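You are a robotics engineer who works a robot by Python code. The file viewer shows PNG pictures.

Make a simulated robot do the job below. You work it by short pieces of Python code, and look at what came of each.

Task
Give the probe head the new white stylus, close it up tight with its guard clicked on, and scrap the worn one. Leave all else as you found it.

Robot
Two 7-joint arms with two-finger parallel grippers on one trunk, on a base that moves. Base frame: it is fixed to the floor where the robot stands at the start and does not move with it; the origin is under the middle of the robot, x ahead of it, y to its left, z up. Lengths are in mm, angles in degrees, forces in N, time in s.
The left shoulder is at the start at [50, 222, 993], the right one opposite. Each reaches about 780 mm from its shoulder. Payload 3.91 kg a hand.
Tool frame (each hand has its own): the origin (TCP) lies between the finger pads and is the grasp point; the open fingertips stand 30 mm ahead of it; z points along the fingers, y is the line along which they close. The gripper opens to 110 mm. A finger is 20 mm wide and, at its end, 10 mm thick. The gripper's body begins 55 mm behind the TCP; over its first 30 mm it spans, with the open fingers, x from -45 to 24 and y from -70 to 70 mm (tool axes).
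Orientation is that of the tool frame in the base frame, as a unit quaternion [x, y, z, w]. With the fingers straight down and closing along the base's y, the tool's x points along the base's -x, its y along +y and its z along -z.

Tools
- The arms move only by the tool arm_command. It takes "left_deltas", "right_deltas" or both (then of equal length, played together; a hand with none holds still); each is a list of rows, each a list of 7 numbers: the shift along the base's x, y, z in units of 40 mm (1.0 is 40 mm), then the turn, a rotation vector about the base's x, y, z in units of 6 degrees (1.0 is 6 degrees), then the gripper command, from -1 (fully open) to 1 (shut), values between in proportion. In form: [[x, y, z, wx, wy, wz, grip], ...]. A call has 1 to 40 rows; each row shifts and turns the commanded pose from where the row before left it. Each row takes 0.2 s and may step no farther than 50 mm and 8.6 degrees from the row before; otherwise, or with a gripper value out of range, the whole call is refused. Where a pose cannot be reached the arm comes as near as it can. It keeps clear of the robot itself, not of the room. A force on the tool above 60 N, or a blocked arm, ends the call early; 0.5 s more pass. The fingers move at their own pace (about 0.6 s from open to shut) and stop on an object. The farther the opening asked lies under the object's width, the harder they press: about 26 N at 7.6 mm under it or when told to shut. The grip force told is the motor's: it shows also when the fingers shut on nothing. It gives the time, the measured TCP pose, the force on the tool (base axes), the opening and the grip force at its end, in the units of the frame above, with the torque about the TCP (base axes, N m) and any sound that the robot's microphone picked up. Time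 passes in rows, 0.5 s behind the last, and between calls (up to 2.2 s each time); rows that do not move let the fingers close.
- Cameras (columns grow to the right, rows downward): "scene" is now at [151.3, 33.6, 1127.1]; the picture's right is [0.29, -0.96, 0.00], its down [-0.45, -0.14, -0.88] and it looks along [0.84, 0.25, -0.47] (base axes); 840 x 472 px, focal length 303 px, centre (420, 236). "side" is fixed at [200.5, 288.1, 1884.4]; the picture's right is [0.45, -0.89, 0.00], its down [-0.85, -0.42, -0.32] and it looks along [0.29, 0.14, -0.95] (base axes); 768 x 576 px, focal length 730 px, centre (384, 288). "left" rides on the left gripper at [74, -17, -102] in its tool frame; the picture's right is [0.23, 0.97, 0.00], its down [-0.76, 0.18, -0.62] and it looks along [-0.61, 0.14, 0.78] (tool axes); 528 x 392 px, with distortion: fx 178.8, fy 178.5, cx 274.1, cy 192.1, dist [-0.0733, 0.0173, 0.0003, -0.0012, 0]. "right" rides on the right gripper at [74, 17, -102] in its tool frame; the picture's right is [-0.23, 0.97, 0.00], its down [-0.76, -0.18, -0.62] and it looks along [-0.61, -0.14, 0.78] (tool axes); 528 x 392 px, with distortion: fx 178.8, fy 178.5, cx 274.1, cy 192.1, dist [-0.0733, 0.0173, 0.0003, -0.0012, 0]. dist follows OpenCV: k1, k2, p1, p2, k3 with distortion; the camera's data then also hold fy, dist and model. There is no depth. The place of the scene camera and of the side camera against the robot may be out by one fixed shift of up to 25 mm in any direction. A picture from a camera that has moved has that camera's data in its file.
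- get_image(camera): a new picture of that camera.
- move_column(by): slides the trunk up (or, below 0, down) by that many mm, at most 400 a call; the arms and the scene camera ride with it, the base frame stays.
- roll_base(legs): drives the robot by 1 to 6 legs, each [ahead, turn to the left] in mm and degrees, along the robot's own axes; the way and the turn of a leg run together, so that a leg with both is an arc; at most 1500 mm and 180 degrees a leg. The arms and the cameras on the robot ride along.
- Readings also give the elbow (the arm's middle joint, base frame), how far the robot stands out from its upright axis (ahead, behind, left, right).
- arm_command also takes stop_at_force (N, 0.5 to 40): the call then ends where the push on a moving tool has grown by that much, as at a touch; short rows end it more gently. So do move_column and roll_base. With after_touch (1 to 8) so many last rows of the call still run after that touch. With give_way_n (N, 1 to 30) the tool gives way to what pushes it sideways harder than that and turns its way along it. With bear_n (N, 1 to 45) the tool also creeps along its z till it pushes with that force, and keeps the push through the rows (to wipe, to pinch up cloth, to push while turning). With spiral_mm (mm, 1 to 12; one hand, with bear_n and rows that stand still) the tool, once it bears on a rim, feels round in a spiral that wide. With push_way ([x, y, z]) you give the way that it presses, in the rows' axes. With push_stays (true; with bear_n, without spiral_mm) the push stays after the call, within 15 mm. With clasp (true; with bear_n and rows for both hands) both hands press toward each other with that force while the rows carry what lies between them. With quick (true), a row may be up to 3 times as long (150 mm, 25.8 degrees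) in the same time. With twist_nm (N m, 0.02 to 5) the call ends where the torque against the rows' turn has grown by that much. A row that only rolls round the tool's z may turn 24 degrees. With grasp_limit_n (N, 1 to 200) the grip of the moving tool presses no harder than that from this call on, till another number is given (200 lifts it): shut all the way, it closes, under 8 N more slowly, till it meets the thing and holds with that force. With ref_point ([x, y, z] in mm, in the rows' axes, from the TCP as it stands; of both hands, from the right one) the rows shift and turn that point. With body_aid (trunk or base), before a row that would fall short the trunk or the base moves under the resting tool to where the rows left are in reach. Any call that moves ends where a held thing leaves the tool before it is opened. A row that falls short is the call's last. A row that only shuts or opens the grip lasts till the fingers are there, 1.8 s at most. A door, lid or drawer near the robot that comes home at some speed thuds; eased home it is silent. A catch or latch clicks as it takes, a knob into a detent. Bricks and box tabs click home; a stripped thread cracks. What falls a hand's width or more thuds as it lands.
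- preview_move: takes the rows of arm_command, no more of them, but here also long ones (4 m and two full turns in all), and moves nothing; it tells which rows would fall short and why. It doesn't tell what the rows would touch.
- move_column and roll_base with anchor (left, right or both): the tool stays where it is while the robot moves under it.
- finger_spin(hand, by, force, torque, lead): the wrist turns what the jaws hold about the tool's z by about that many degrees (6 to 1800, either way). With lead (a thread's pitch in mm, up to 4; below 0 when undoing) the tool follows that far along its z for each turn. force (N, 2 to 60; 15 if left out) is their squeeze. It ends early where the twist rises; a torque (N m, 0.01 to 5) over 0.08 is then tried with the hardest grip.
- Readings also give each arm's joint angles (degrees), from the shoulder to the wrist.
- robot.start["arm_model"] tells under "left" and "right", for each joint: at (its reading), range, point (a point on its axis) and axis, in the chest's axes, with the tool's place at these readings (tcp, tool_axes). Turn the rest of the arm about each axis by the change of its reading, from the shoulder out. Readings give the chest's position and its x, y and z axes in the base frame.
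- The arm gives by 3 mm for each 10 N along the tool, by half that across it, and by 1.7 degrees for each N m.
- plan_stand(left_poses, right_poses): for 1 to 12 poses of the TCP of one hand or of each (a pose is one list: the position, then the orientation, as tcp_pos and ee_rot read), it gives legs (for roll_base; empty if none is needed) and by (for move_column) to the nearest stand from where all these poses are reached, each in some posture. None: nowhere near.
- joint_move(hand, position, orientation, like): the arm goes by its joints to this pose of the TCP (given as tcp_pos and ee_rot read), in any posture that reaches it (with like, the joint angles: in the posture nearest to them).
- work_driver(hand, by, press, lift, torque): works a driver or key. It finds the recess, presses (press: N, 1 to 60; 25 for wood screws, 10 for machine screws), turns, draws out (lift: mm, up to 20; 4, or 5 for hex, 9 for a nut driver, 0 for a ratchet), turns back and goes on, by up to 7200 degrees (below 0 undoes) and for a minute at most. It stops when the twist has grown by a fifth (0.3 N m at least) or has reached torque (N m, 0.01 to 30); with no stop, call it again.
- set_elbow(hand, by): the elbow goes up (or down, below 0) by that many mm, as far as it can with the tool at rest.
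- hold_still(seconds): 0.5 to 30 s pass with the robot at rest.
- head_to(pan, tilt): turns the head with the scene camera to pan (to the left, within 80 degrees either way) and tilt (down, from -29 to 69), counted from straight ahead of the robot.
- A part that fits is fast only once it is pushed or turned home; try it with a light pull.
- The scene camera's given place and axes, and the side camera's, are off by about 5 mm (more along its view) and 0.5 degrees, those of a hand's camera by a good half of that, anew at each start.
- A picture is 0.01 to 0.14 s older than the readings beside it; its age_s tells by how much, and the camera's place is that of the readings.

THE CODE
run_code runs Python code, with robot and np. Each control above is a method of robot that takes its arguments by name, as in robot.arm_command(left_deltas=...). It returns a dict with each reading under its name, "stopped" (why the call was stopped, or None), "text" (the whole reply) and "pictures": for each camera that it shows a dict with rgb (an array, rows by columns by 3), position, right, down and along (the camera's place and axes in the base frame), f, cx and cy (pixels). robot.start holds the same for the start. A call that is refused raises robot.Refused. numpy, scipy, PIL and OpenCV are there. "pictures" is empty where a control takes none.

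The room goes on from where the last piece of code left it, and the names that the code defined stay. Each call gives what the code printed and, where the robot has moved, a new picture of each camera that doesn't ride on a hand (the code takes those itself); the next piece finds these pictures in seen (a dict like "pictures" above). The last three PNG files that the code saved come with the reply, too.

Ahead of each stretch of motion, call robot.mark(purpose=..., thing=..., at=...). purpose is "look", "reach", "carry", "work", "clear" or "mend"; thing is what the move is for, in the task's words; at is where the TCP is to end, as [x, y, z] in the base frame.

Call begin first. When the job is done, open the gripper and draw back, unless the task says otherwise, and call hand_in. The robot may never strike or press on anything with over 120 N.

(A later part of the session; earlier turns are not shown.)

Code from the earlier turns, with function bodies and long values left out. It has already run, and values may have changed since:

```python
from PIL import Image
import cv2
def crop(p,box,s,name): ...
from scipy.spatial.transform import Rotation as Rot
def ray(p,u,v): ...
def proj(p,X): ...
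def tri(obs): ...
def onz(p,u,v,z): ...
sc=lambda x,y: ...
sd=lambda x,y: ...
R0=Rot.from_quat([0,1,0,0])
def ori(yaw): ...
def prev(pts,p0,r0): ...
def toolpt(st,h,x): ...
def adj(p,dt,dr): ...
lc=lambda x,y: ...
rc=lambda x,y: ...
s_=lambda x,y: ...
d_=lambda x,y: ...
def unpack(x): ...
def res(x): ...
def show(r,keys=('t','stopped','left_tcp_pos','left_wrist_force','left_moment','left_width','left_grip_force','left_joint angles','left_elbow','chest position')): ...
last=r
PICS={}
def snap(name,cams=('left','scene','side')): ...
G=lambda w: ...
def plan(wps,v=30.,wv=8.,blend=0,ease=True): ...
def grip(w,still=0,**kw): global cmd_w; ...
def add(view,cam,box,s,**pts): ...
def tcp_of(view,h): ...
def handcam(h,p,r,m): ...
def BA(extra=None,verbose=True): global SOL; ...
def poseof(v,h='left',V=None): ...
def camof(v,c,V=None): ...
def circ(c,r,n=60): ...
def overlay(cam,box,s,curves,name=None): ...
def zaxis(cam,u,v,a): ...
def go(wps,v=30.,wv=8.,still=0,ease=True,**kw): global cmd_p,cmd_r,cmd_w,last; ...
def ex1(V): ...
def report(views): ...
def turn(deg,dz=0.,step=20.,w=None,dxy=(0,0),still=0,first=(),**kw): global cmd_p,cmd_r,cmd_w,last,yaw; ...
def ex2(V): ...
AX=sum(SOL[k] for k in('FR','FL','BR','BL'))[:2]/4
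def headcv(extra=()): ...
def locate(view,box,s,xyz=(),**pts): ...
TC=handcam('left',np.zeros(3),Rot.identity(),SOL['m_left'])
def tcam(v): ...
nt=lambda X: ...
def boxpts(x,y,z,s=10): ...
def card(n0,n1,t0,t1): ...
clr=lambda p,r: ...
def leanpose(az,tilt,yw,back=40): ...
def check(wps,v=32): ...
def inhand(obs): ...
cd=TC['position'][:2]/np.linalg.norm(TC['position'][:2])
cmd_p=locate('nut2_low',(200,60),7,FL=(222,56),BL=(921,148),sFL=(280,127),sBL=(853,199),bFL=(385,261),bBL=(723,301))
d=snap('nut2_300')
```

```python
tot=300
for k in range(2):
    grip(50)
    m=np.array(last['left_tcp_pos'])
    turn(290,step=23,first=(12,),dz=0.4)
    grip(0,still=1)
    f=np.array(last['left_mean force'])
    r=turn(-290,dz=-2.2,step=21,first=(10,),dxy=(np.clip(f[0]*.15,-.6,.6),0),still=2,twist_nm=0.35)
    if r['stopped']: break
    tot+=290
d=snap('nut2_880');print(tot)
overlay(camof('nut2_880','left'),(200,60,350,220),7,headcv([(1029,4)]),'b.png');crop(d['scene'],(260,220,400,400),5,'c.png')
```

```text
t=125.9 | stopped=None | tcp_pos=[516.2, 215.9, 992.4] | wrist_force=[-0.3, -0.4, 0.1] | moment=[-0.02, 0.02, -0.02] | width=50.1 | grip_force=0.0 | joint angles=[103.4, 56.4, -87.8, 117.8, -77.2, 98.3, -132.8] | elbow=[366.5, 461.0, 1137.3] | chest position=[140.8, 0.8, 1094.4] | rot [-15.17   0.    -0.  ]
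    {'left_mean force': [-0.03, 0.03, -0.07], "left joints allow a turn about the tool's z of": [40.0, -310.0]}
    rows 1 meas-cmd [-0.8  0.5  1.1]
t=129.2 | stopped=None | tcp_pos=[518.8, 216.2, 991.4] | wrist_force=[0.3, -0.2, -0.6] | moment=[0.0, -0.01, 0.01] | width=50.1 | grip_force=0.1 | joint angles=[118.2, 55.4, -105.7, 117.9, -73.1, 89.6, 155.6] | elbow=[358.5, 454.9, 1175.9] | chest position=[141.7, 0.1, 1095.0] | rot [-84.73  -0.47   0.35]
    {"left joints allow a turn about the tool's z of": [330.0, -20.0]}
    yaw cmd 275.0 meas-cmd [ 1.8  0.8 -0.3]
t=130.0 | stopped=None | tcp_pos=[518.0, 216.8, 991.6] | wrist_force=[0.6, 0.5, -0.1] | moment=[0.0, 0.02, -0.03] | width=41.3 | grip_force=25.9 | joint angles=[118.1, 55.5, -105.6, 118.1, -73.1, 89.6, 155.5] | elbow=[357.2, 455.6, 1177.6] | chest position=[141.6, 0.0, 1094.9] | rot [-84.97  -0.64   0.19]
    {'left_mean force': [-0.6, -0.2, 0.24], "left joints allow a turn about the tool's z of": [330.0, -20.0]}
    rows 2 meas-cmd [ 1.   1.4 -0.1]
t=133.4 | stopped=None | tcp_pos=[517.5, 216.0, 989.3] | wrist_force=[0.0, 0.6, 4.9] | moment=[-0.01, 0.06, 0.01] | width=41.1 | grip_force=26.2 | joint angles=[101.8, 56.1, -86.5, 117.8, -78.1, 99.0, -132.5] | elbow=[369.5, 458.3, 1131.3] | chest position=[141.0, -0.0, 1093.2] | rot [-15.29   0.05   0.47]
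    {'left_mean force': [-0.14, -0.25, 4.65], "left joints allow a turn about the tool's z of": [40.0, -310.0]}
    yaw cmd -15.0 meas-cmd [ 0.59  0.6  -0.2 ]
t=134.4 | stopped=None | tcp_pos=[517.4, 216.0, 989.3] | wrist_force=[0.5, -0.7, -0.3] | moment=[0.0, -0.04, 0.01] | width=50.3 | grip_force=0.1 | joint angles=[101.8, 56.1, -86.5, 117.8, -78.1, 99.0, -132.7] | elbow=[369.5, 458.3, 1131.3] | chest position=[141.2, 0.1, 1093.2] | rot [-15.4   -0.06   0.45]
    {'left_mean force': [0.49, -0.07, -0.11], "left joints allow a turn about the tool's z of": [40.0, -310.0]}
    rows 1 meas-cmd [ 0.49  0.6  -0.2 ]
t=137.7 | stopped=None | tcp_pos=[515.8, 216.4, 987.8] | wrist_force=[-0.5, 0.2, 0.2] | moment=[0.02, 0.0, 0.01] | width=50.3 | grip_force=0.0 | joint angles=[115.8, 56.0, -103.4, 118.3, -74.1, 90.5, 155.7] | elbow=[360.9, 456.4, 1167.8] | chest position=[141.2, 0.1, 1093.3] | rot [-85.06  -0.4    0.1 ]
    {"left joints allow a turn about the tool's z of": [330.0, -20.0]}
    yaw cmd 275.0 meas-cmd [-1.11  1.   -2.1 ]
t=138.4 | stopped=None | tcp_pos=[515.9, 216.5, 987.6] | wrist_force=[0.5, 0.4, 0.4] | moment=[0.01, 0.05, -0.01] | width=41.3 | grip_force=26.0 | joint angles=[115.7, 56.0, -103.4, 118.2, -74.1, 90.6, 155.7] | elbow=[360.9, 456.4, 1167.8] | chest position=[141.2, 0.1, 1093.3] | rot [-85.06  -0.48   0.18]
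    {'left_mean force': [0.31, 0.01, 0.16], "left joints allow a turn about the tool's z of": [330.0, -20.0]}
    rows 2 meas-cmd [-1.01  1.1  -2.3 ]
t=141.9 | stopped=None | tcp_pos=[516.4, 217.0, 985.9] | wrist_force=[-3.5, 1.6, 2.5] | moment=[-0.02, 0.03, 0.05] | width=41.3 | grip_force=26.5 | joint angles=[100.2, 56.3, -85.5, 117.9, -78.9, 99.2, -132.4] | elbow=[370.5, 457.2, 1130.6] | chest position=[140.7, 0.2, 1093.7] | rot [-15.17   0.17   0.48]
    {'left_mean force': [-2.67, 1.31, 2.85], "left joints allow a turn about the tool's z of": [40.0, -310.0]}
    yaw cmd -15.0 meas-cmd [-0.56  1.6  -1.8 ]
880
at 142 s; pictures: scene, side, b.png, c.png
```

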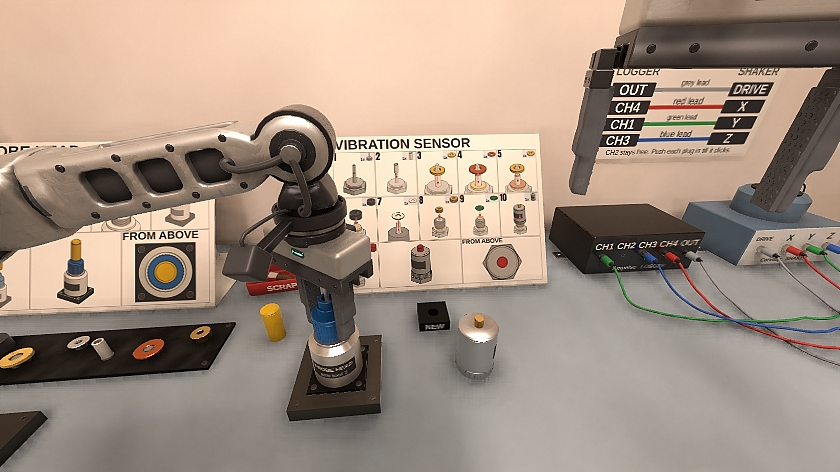

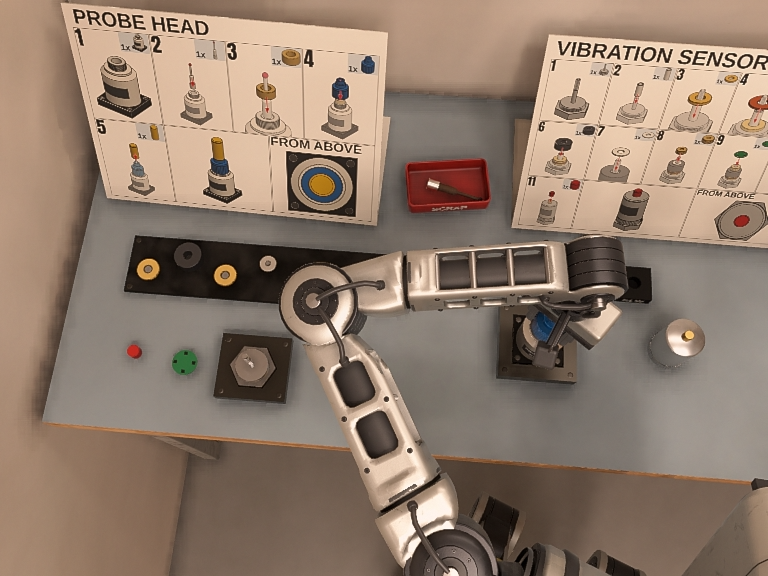

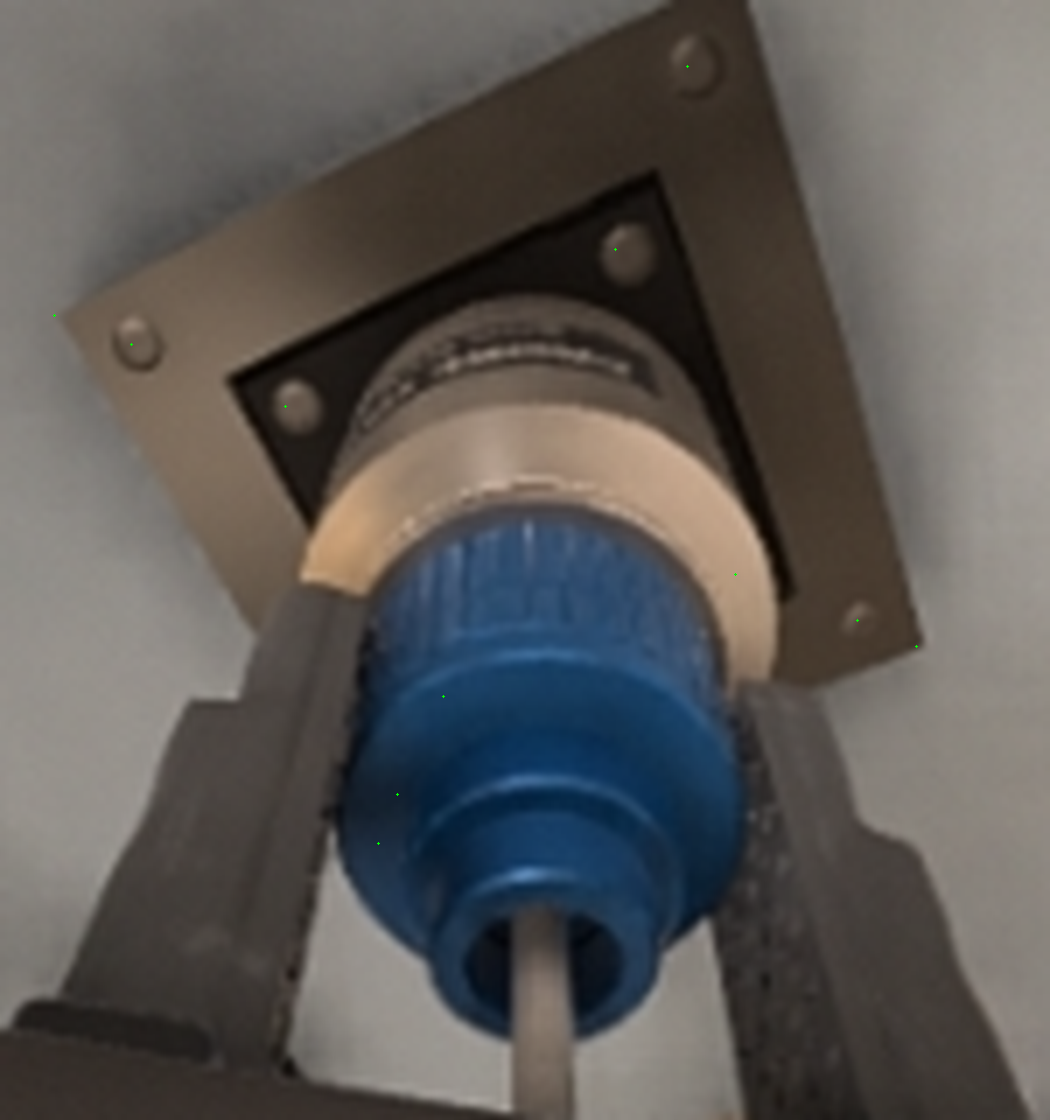

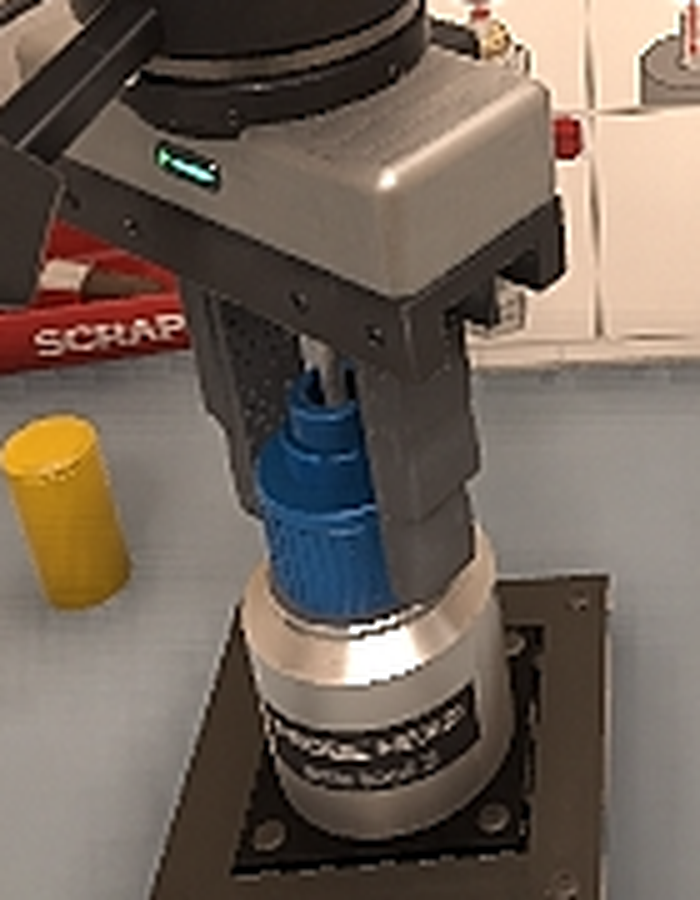

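```python
grip(50)
turn(240,step=23,first=(12,),dz=1.2)
grip(0,still=1); snap('nut2_880g')
rows=[[0,0,-a/360*2.5/40,0,0,-a/6,1] for a in [10,18,18,18,16,12]+[8]*18]
last=robot.arm_command(left_deltas=rows,twist_nm=0.25);show(last)
d=snap('nut2_snug')
overlay(camof('nut2_snug','left'),(200,60,350,220),7,headcv([(999.2,10)]),'b.png');crop(d['scene'],(260,220,400,400),5,'c.png')
```

```text
t=142.9 | stopped=None | tcp_pos=[516.3, 217.2, 985.9] | wrist_force=[-0.2, -0.1, 0.0] | moment=[0.03, 0.0, 0.0] | width=50.5 | grip_force=0.1 | joint angles=[100.3, 56.4, -85.4, 118.1, -78.8, 99.2, -132.5] | elbow=[365.8, 459.0, 1128.4] | chest position=[141.2, 0.1, 1093.7] | rot [-15.29   0.07   0.36]
    {'left_mean force': [-0.18, 0.2, 0.19], "left joints allow a turn about the tool's z of": [40.0, -310.0]}
    rows 1 meas-cmd [-0.66  1.8  -1.8 ]
t=145.7 | stopped=None | tcp_pos=[517.0, 216.5, 984.6] | wrist_force=[0.3, -0.4, -0.7] | moment=[0.02, -0.04, 0.01] | width=50.5 | grip_force=0.1 | joint angles=[109.7, 56.4, -96.6, 118.1, -76.0, 93.6, 106.7] | elbow=[363.9, 460.4, 1153.4] | chest position=[141.6, -0.2, 1095.2] | rot [-134.72   -0.17    0.19]
    {"left joints allow a turn about the tool's z of": [280.0, -70.0]}
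    yaw cmd 225.0 meas-cmd [ 0.04  1.1  -4.3 ]
t=146.4 | stopped=None | tcp_pos=[516.8, 216.5, 984.8] | wrist_force=[1.2, 0.3, -0.1] | moment=[0.0, -0.01, 0.0] | width=41.0 | grip_force=26.1 | joint angles=[109.7, 56.4, -96.6, 118.1, -76.0, 93.6, 106.5] | elbow=[361.2, 457.9, 1154.3] | chest position=[141.5, -0.1, 1095.2] | rot [-134.87   -0.21    0.09]
    {'left_mean force': [-0.09, 0.1, -0.01], "left joints allow a turn about the tool's z of": [280.0, -70.0]}
    rows 2 meas-cmd [-0.16  1.1  -4.1 ]
t=150.9 | stopped=stopped in row 20 (left hand): the torque grew by the amount asked; the commanded pose is now the measured one | tcp_pos=[517.7, 216.2, 986.6] | wrist_force=[0.8, 1.1, 0.7] | moment=[0.02, 0.04, -0.19] | width=41.0 | grip_force=26.2 | joint angles=[101.2, 56.5, -86.9, 117.9, -78.5, 98.1, -88.1] | elbow=[369.7, 460.8, 1133.2] | chest position=[141.5, -0.2, 1095.5] | rot [29.55  0.22 -0.06]
    {"left joints allow a turn about the tool's z of": [80.0, -260.0], 'stopped in row 20 (left hand)': 'the torque grew by the amount asked; the commanded pose is now the measured one'}
at 151 s; pictures: scene, side, b.png, c.png
```

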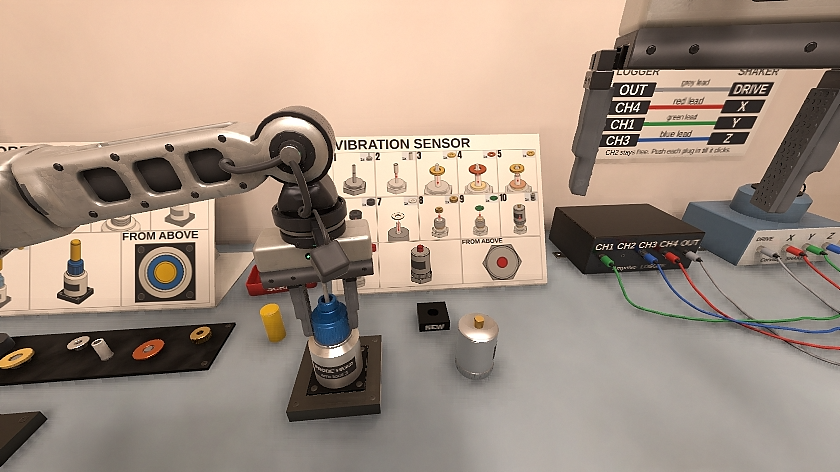

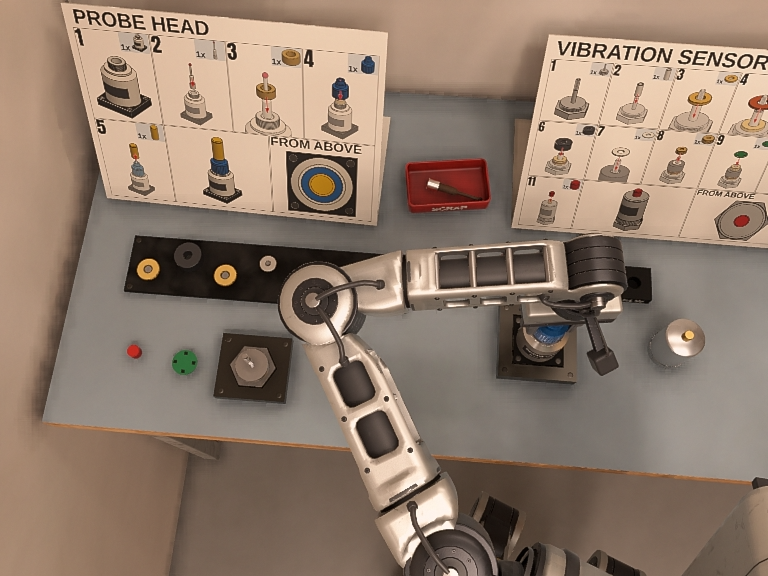

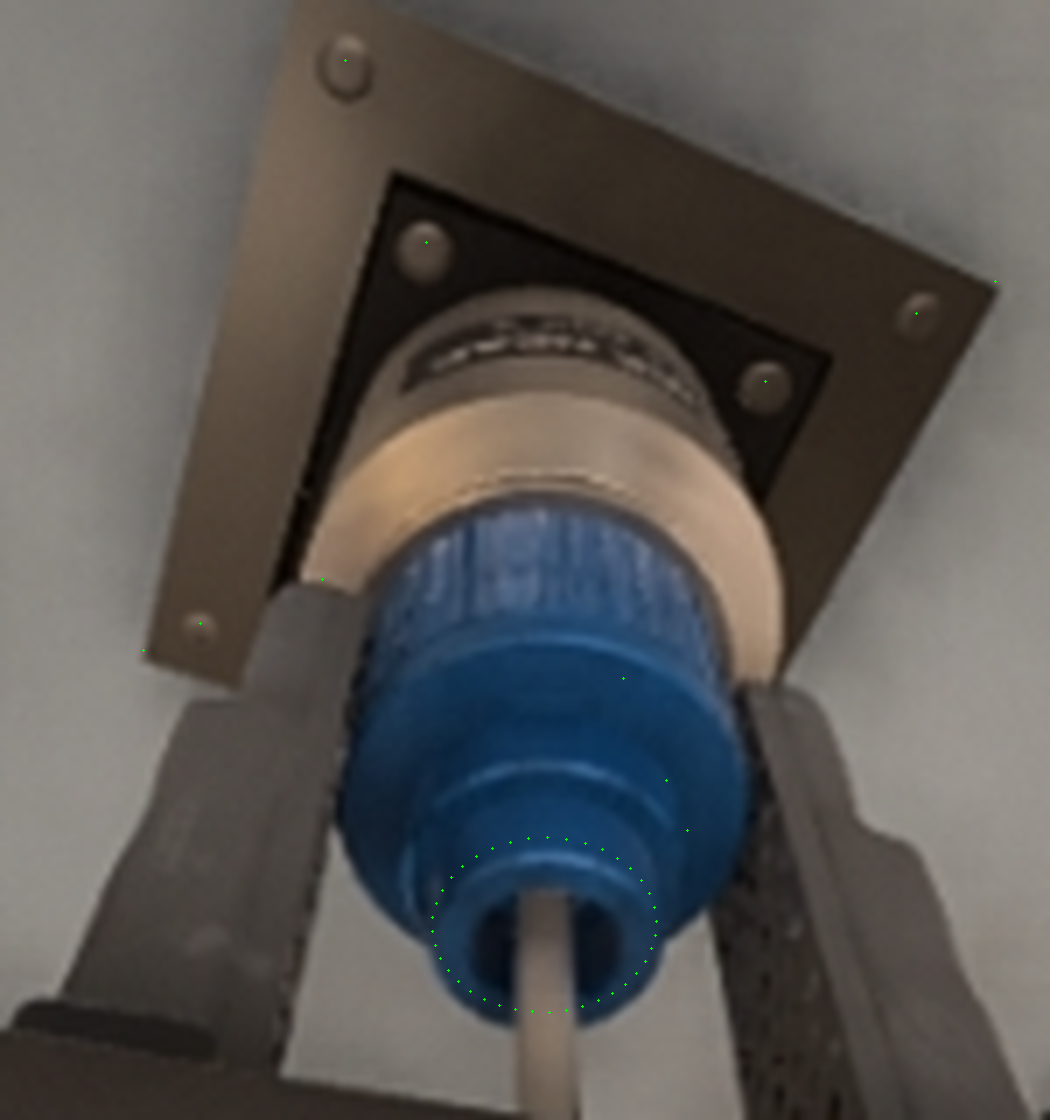

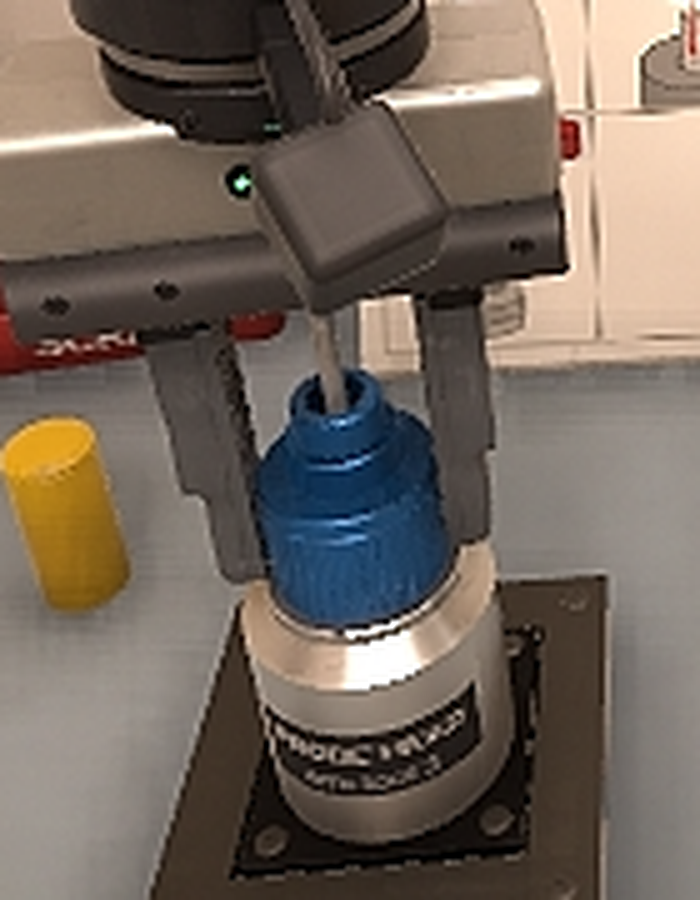

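```python
rows=[[0,0,0,0,0,-0.6/6,1]]*25
last=robot.arm_command(left_deltas=rows,twist_nm=0.65);show(last)
d=snap('nut2_tight')
overlay(camof('nut2_tight','left'),(200,60,350,220),7,headcv([(999.2,10)]),'b.png')
```

```text
t=157.3 | stopped=None | tcp_pos=[517.9, 216.1, 986.6] | wrist_force=[2.7, -0.6, -1.1] | moment=[0.02, 0.03, 0.18] | width=40.5 | grip_force=24.3 | joint angles=[100.1, 56.5, -85.6, 118.0, -79.0, 98.5, -101.9] | elbow=[369.3, 458.3, 1126.9] | chest position=[141.7, -0.1, 1095.6] | rot [15.51 -0.13 -0.1 ]
    {"left joints allow a turn about the tool's z of": [70.0, -280.0]}
at 157 s; pictures: scene, side, b.png
```

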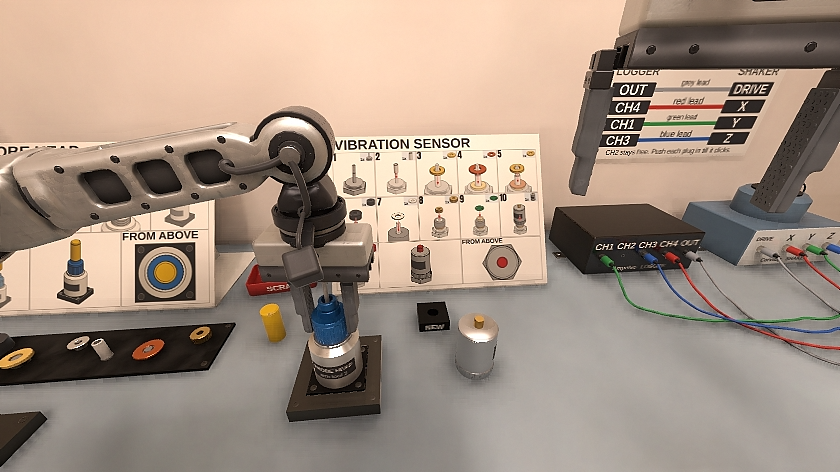

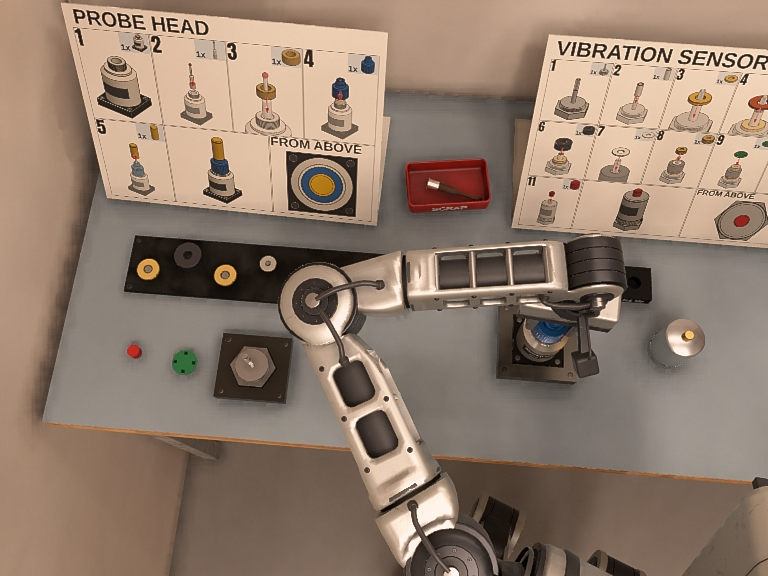

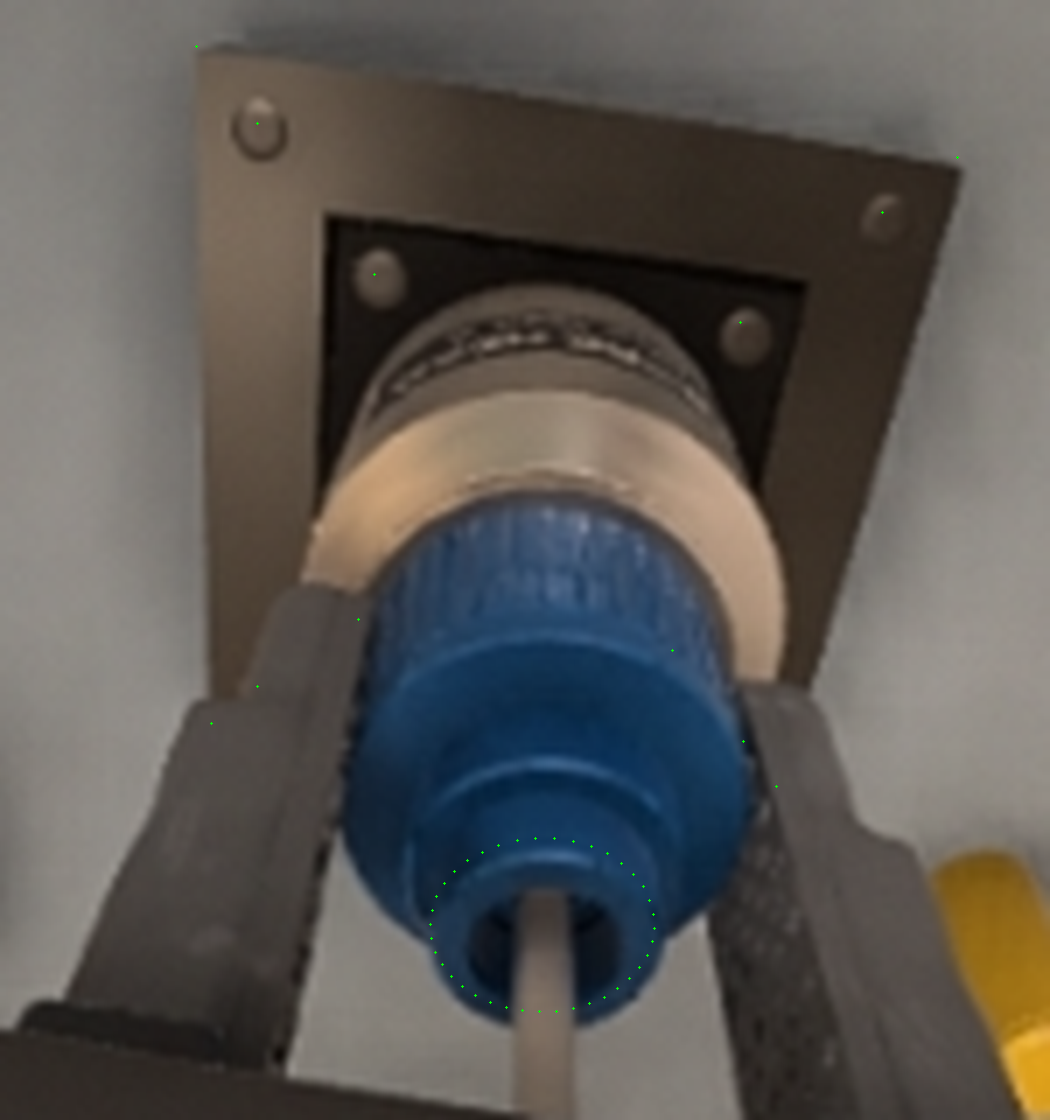

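```python
def unwrap(v,cx=0,cy=0,z0=6,z1=40,R=20.8,rgb=None):
    a0=np.degrees(np.arctan2(cd[1],cd[0]));A,Z=np.meshgrid(np.radians(a0+np.arange(-50,50,.1)),np.arange(z1,z0,-.15))
    uv=proj(TC,np.stack([cx+R*np.cos(A),cy+R*np.sin(A),Z],-1).reshape(-1,3)).reshape(*A.shape,2).astype(np.float32)-.5
    return cv2.remap(PICS[v]['left']['rgb'] if rgb is None else rgb,uv[...,0],uv[...,1],cv2.INTER_CUBIC)
U=[unwrap(v) for v in('nut2_880g','nut2_snug','nut2_tight','nut_grip0','nut_90')]
Image.fromarray(np.clip(np.vstack(U).astype(float)*1.8,0,255).astype(np.uint8)).save('a.png')
from scipy.ndimage import gaussian_filter1d
def spec(u):
    g=u[40:140].astype(float).mean((0,2));g=g-gaussian_filter1d(g,40);g*=np.hanning(len(g));a=np.radians(np.arange(-50,50,.1))
    N=np.arange(20,110);F=np.array([(g*np.exp(-1j*n*a)).sum() for n in N]);return N,F
for u in U:
    N,F=spec(u);i=np.argsort(-abs(F))[:4];print([(N[j],round(abs(F[j])),round(np.degrees(np.angle(F[j])))) for j in i])
```

```text
[(np.int64(38), 524, -174), (np.int64(37), 500, -169), (np.int64(39), 475, -176), (np.int64(31), 461, -14)]
[(np.int64(29), 785, 25), (np.int64(28), 784, 29), (np.int64(50), 759, 103), (np.int64(51), 754, 111)]
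[(np.int64(32), 475, -69), (np.int64(31), 460, -74), (np.int64(33), 456, -65), (np.int64(51), 448, 124)]
[(np.int64(32), 735, -103), (np.int64(33), 713, -105), (np.int64(31), 652, -101), (np.int64(34), 594, -110)]
[(np.int64(46), 758, -3), (np.int64(45), 749, 5), (np.int64(47), 698, -12), (np.int64(38), 665, -157)]
at 157 s; pictures: a.png
```

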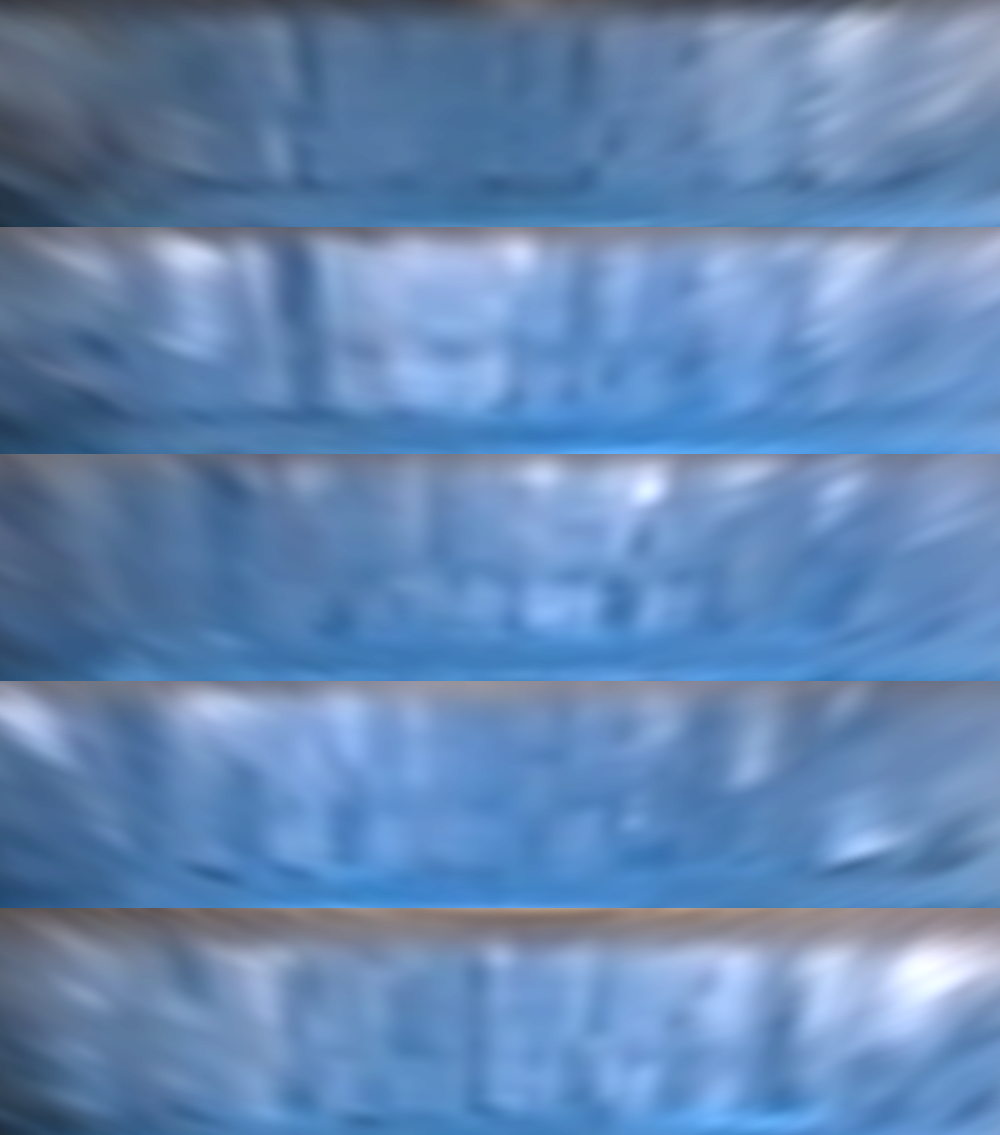

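```python
rows=[[0,0,0,0,0,-a/6,1] for a in (2,3,3,3)]
last=robot.arm_command(left_deltas=rows,twist_nm=0.8);show(last)
d=snap('nut2_tight2')
def yawof(v): return (tcp_of(v,'left')[1]*R0.inv()).as_euler('zyx',degrees=True)[0]
vs=('nut2_snug','nut2_tight','nut2_tight2');print([yawof(v) for v in vs])
U=[unwrap(v) for v in vs]
W=[np.roll(u,int(round((yawof(v)-yawof(vs[1]))*10)),1) for u,v in zip(U,vs)]
Image.fromarray(np.clip(np.vstack(U+W).astype(float)*1.8,0,255).astype(np.uint8)).save('a.png')
im=Image.new('RGB',(1500,600))
for i,v in enumerate(vs): im.paste(crop(PICS[v]['scene'],(305,290,355,350),10,'tmp.bmp'),(500*i,0))
im.save('b.png')
```

```text
t=158.9 | stopped=None | tcp_pos=[517.9, 216.1, 986.6] | wrist_force=[-0.1, 0.2, -0.1] | moment=[0.0, 0.04, 0.6] | width=41.1 | grip_force=26.5 | joint angles=[99.4, 56.4, -84.7, 118.0, -79.2, 99.0, -112.4] | elbow=[369.7, 460.4, 1125.5] | chest position=[141.5, -0.2, 1095.6] | rot [ 4.93  0.11 -0.  ]
    {"left joints allow a turn about the tool's z of": [60.0, -290.0]}
[np.float64(29.545560919904542), np.float64(15.514741190101558), np.float64(4.929331640353907)]
at 159 s; pictures: scene, side, a.png, b.png
```

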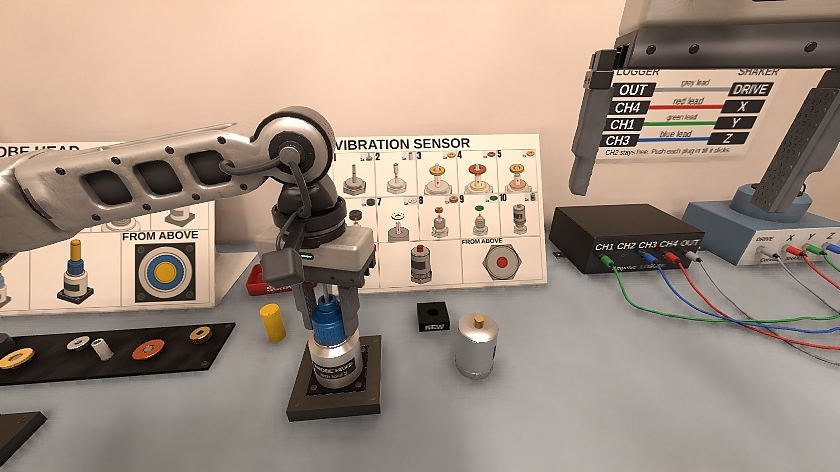

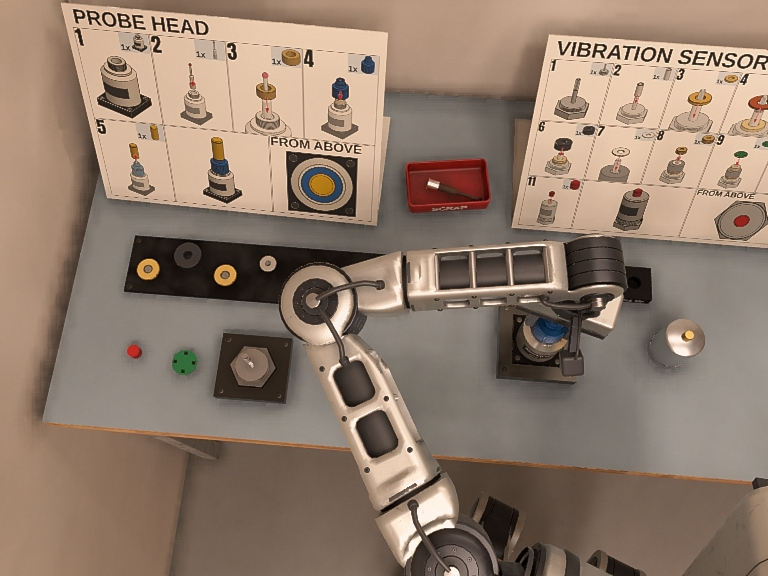

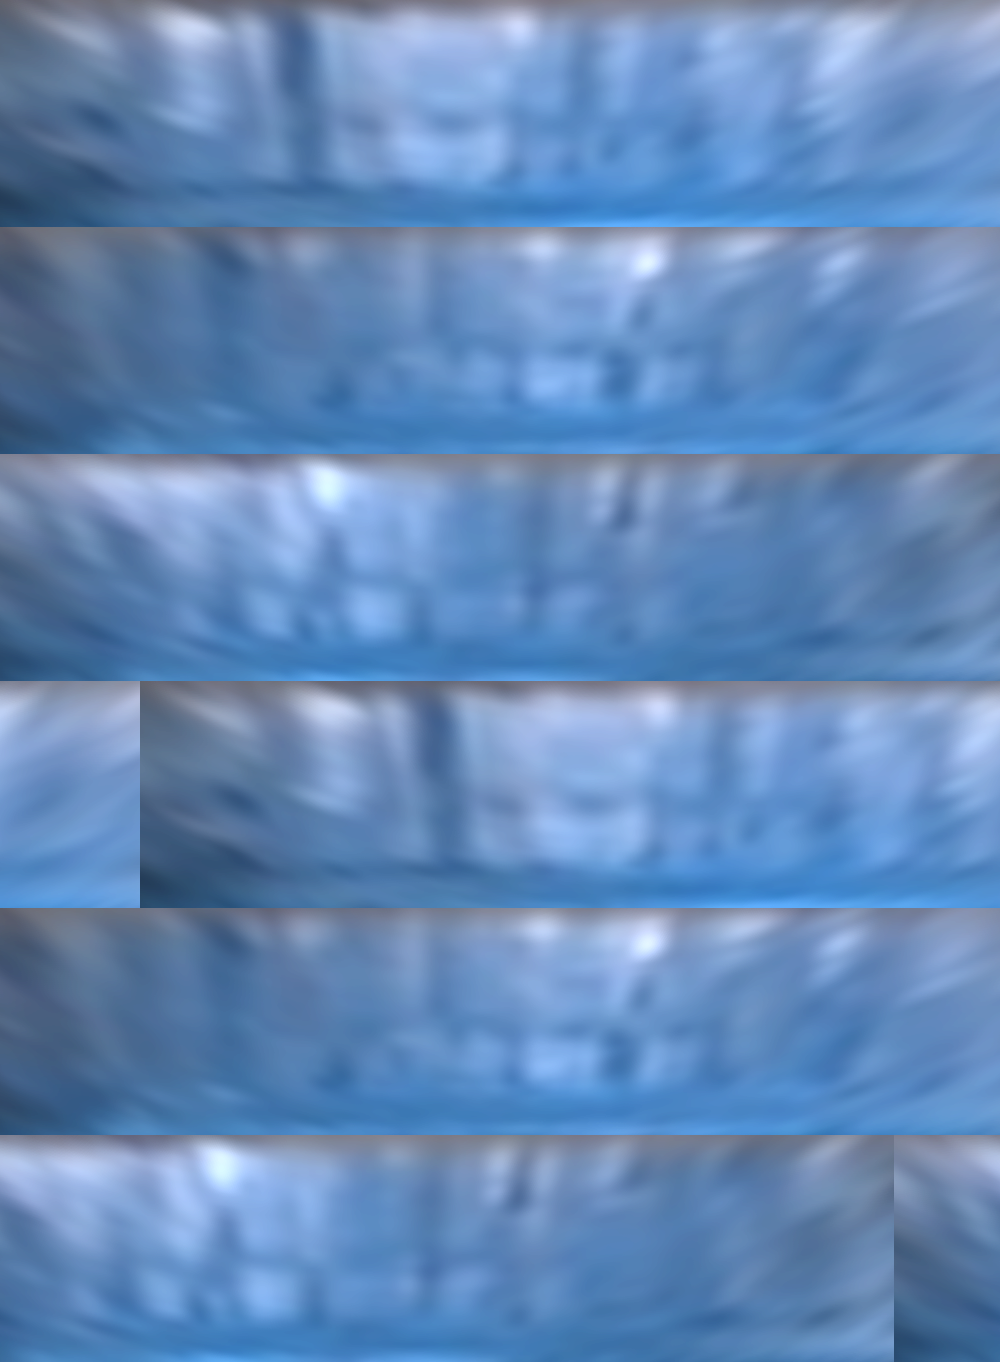

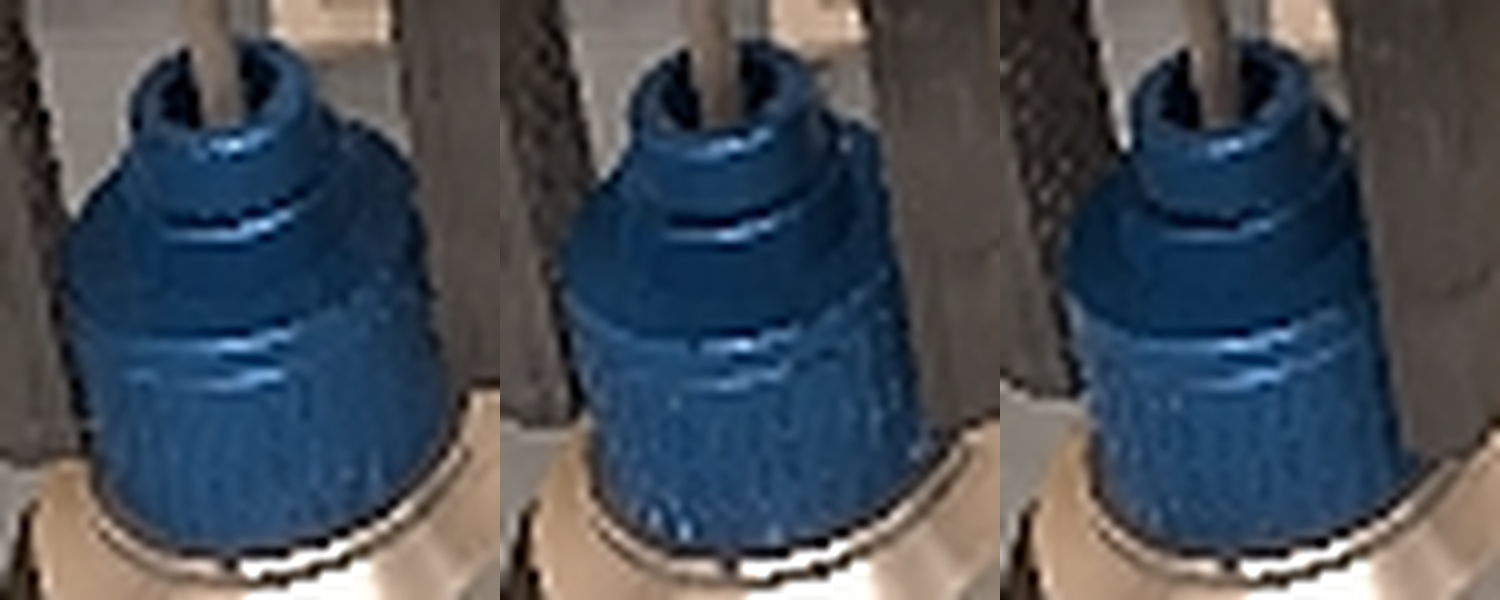

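```python
cmd_p=np.array(last['left_tcp_pos'],float);cmd_r=Rot.from_quat(last['left_ee_rot'])
robot.mark(purpose='clear',thing='blue nut',at=[*AX,1070])
grip(54);snap('nut2_released')
cmd_r=Rot.from_quat(last['left_ee_rot'])
GP=np.array([556.3,352.8,904.])
robot.mark(purpose='reach',thing='guard',at=list(GP))
r=go([((517.5,216,1056),ori(0),54,26),((520,225,1076),None,50),((531,264,1074),None,46),((548,326,1036),None,44),((*GP[:2],975),None,44),((*GP[:2],906),None,44,24)],v=32,still=1);yaw=0.
d=snap('guard2_open')
GCV=[circ([0,0,z],r,40) for z,r in[(-13,11),(43,13)]]
overlay(tcam('guard_open'),(220,110,340,230),8,GCV,'a.png');overlay(tcam('guard2_open'),(220,110,340,230),8,GCV,'b.png')
im=Image.new('RGB',(1280,880));im.paste(crop(PICS['guard_down']['scene'],(290,265,370,375),8,'tmp.bmp'),(0,0));im.paste(crop(d['scene'],(290,265,370,375),8,'tmp.bmp'),(640,0));im.save('c.png')
print(poseof('guard_open')[0])
```

```text
t=159.4 | stopped=None | tcp_pos=[517.8, 216.0, 986.6] | wrist_force=[-0.4, -1.1, -0.4] | moment=[0.0, 0.01, 0.04] | width=54.2 | grip_force=0.1 | joint angles=[99.3, 56.4, -84.7, 118.0, -79.2, 99.0, -113.3] | elbow=[369.7, 460.4, 1125.5] | chest position=[141.5, -0.1, 1095.6] | rot [ 3.9  0.  -0. ]
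    {'left_mean force': [0.21, -0.08, 0.14], "left joints allow a turn about the tool's z of": [60.0, -290.0]}
    rows 1 meas-cmd [-0.1 -0.1  0. ]
t=162.4 | stopped=None | tcp_pos=[553.2, 351.6, 905.5] | wrist_force=[-0.5, 0.6, 0.4] | moment=[0.03, 0.0, -0.01] | width=45.1 | grip_force=0.0 | joint angles=[93.1, 71.4, -93.6, 105.6, -89.1, 89.2, -145.7] | elbow=[301.4, 494.6, 1100.2] | chest position=[140.8, -1.1, 1093.8] | rot [0.   0.   0.11]
    {"left joints allow a turn about the tool's z of": [20.0, -310.0]}
    rows 14 meas-cmd [-3.1 -1.2 -0.5]
[ 514.63  215.82 1033.19]
at 162 s; pictures: scene, side, a.png, b.png, c.png
```

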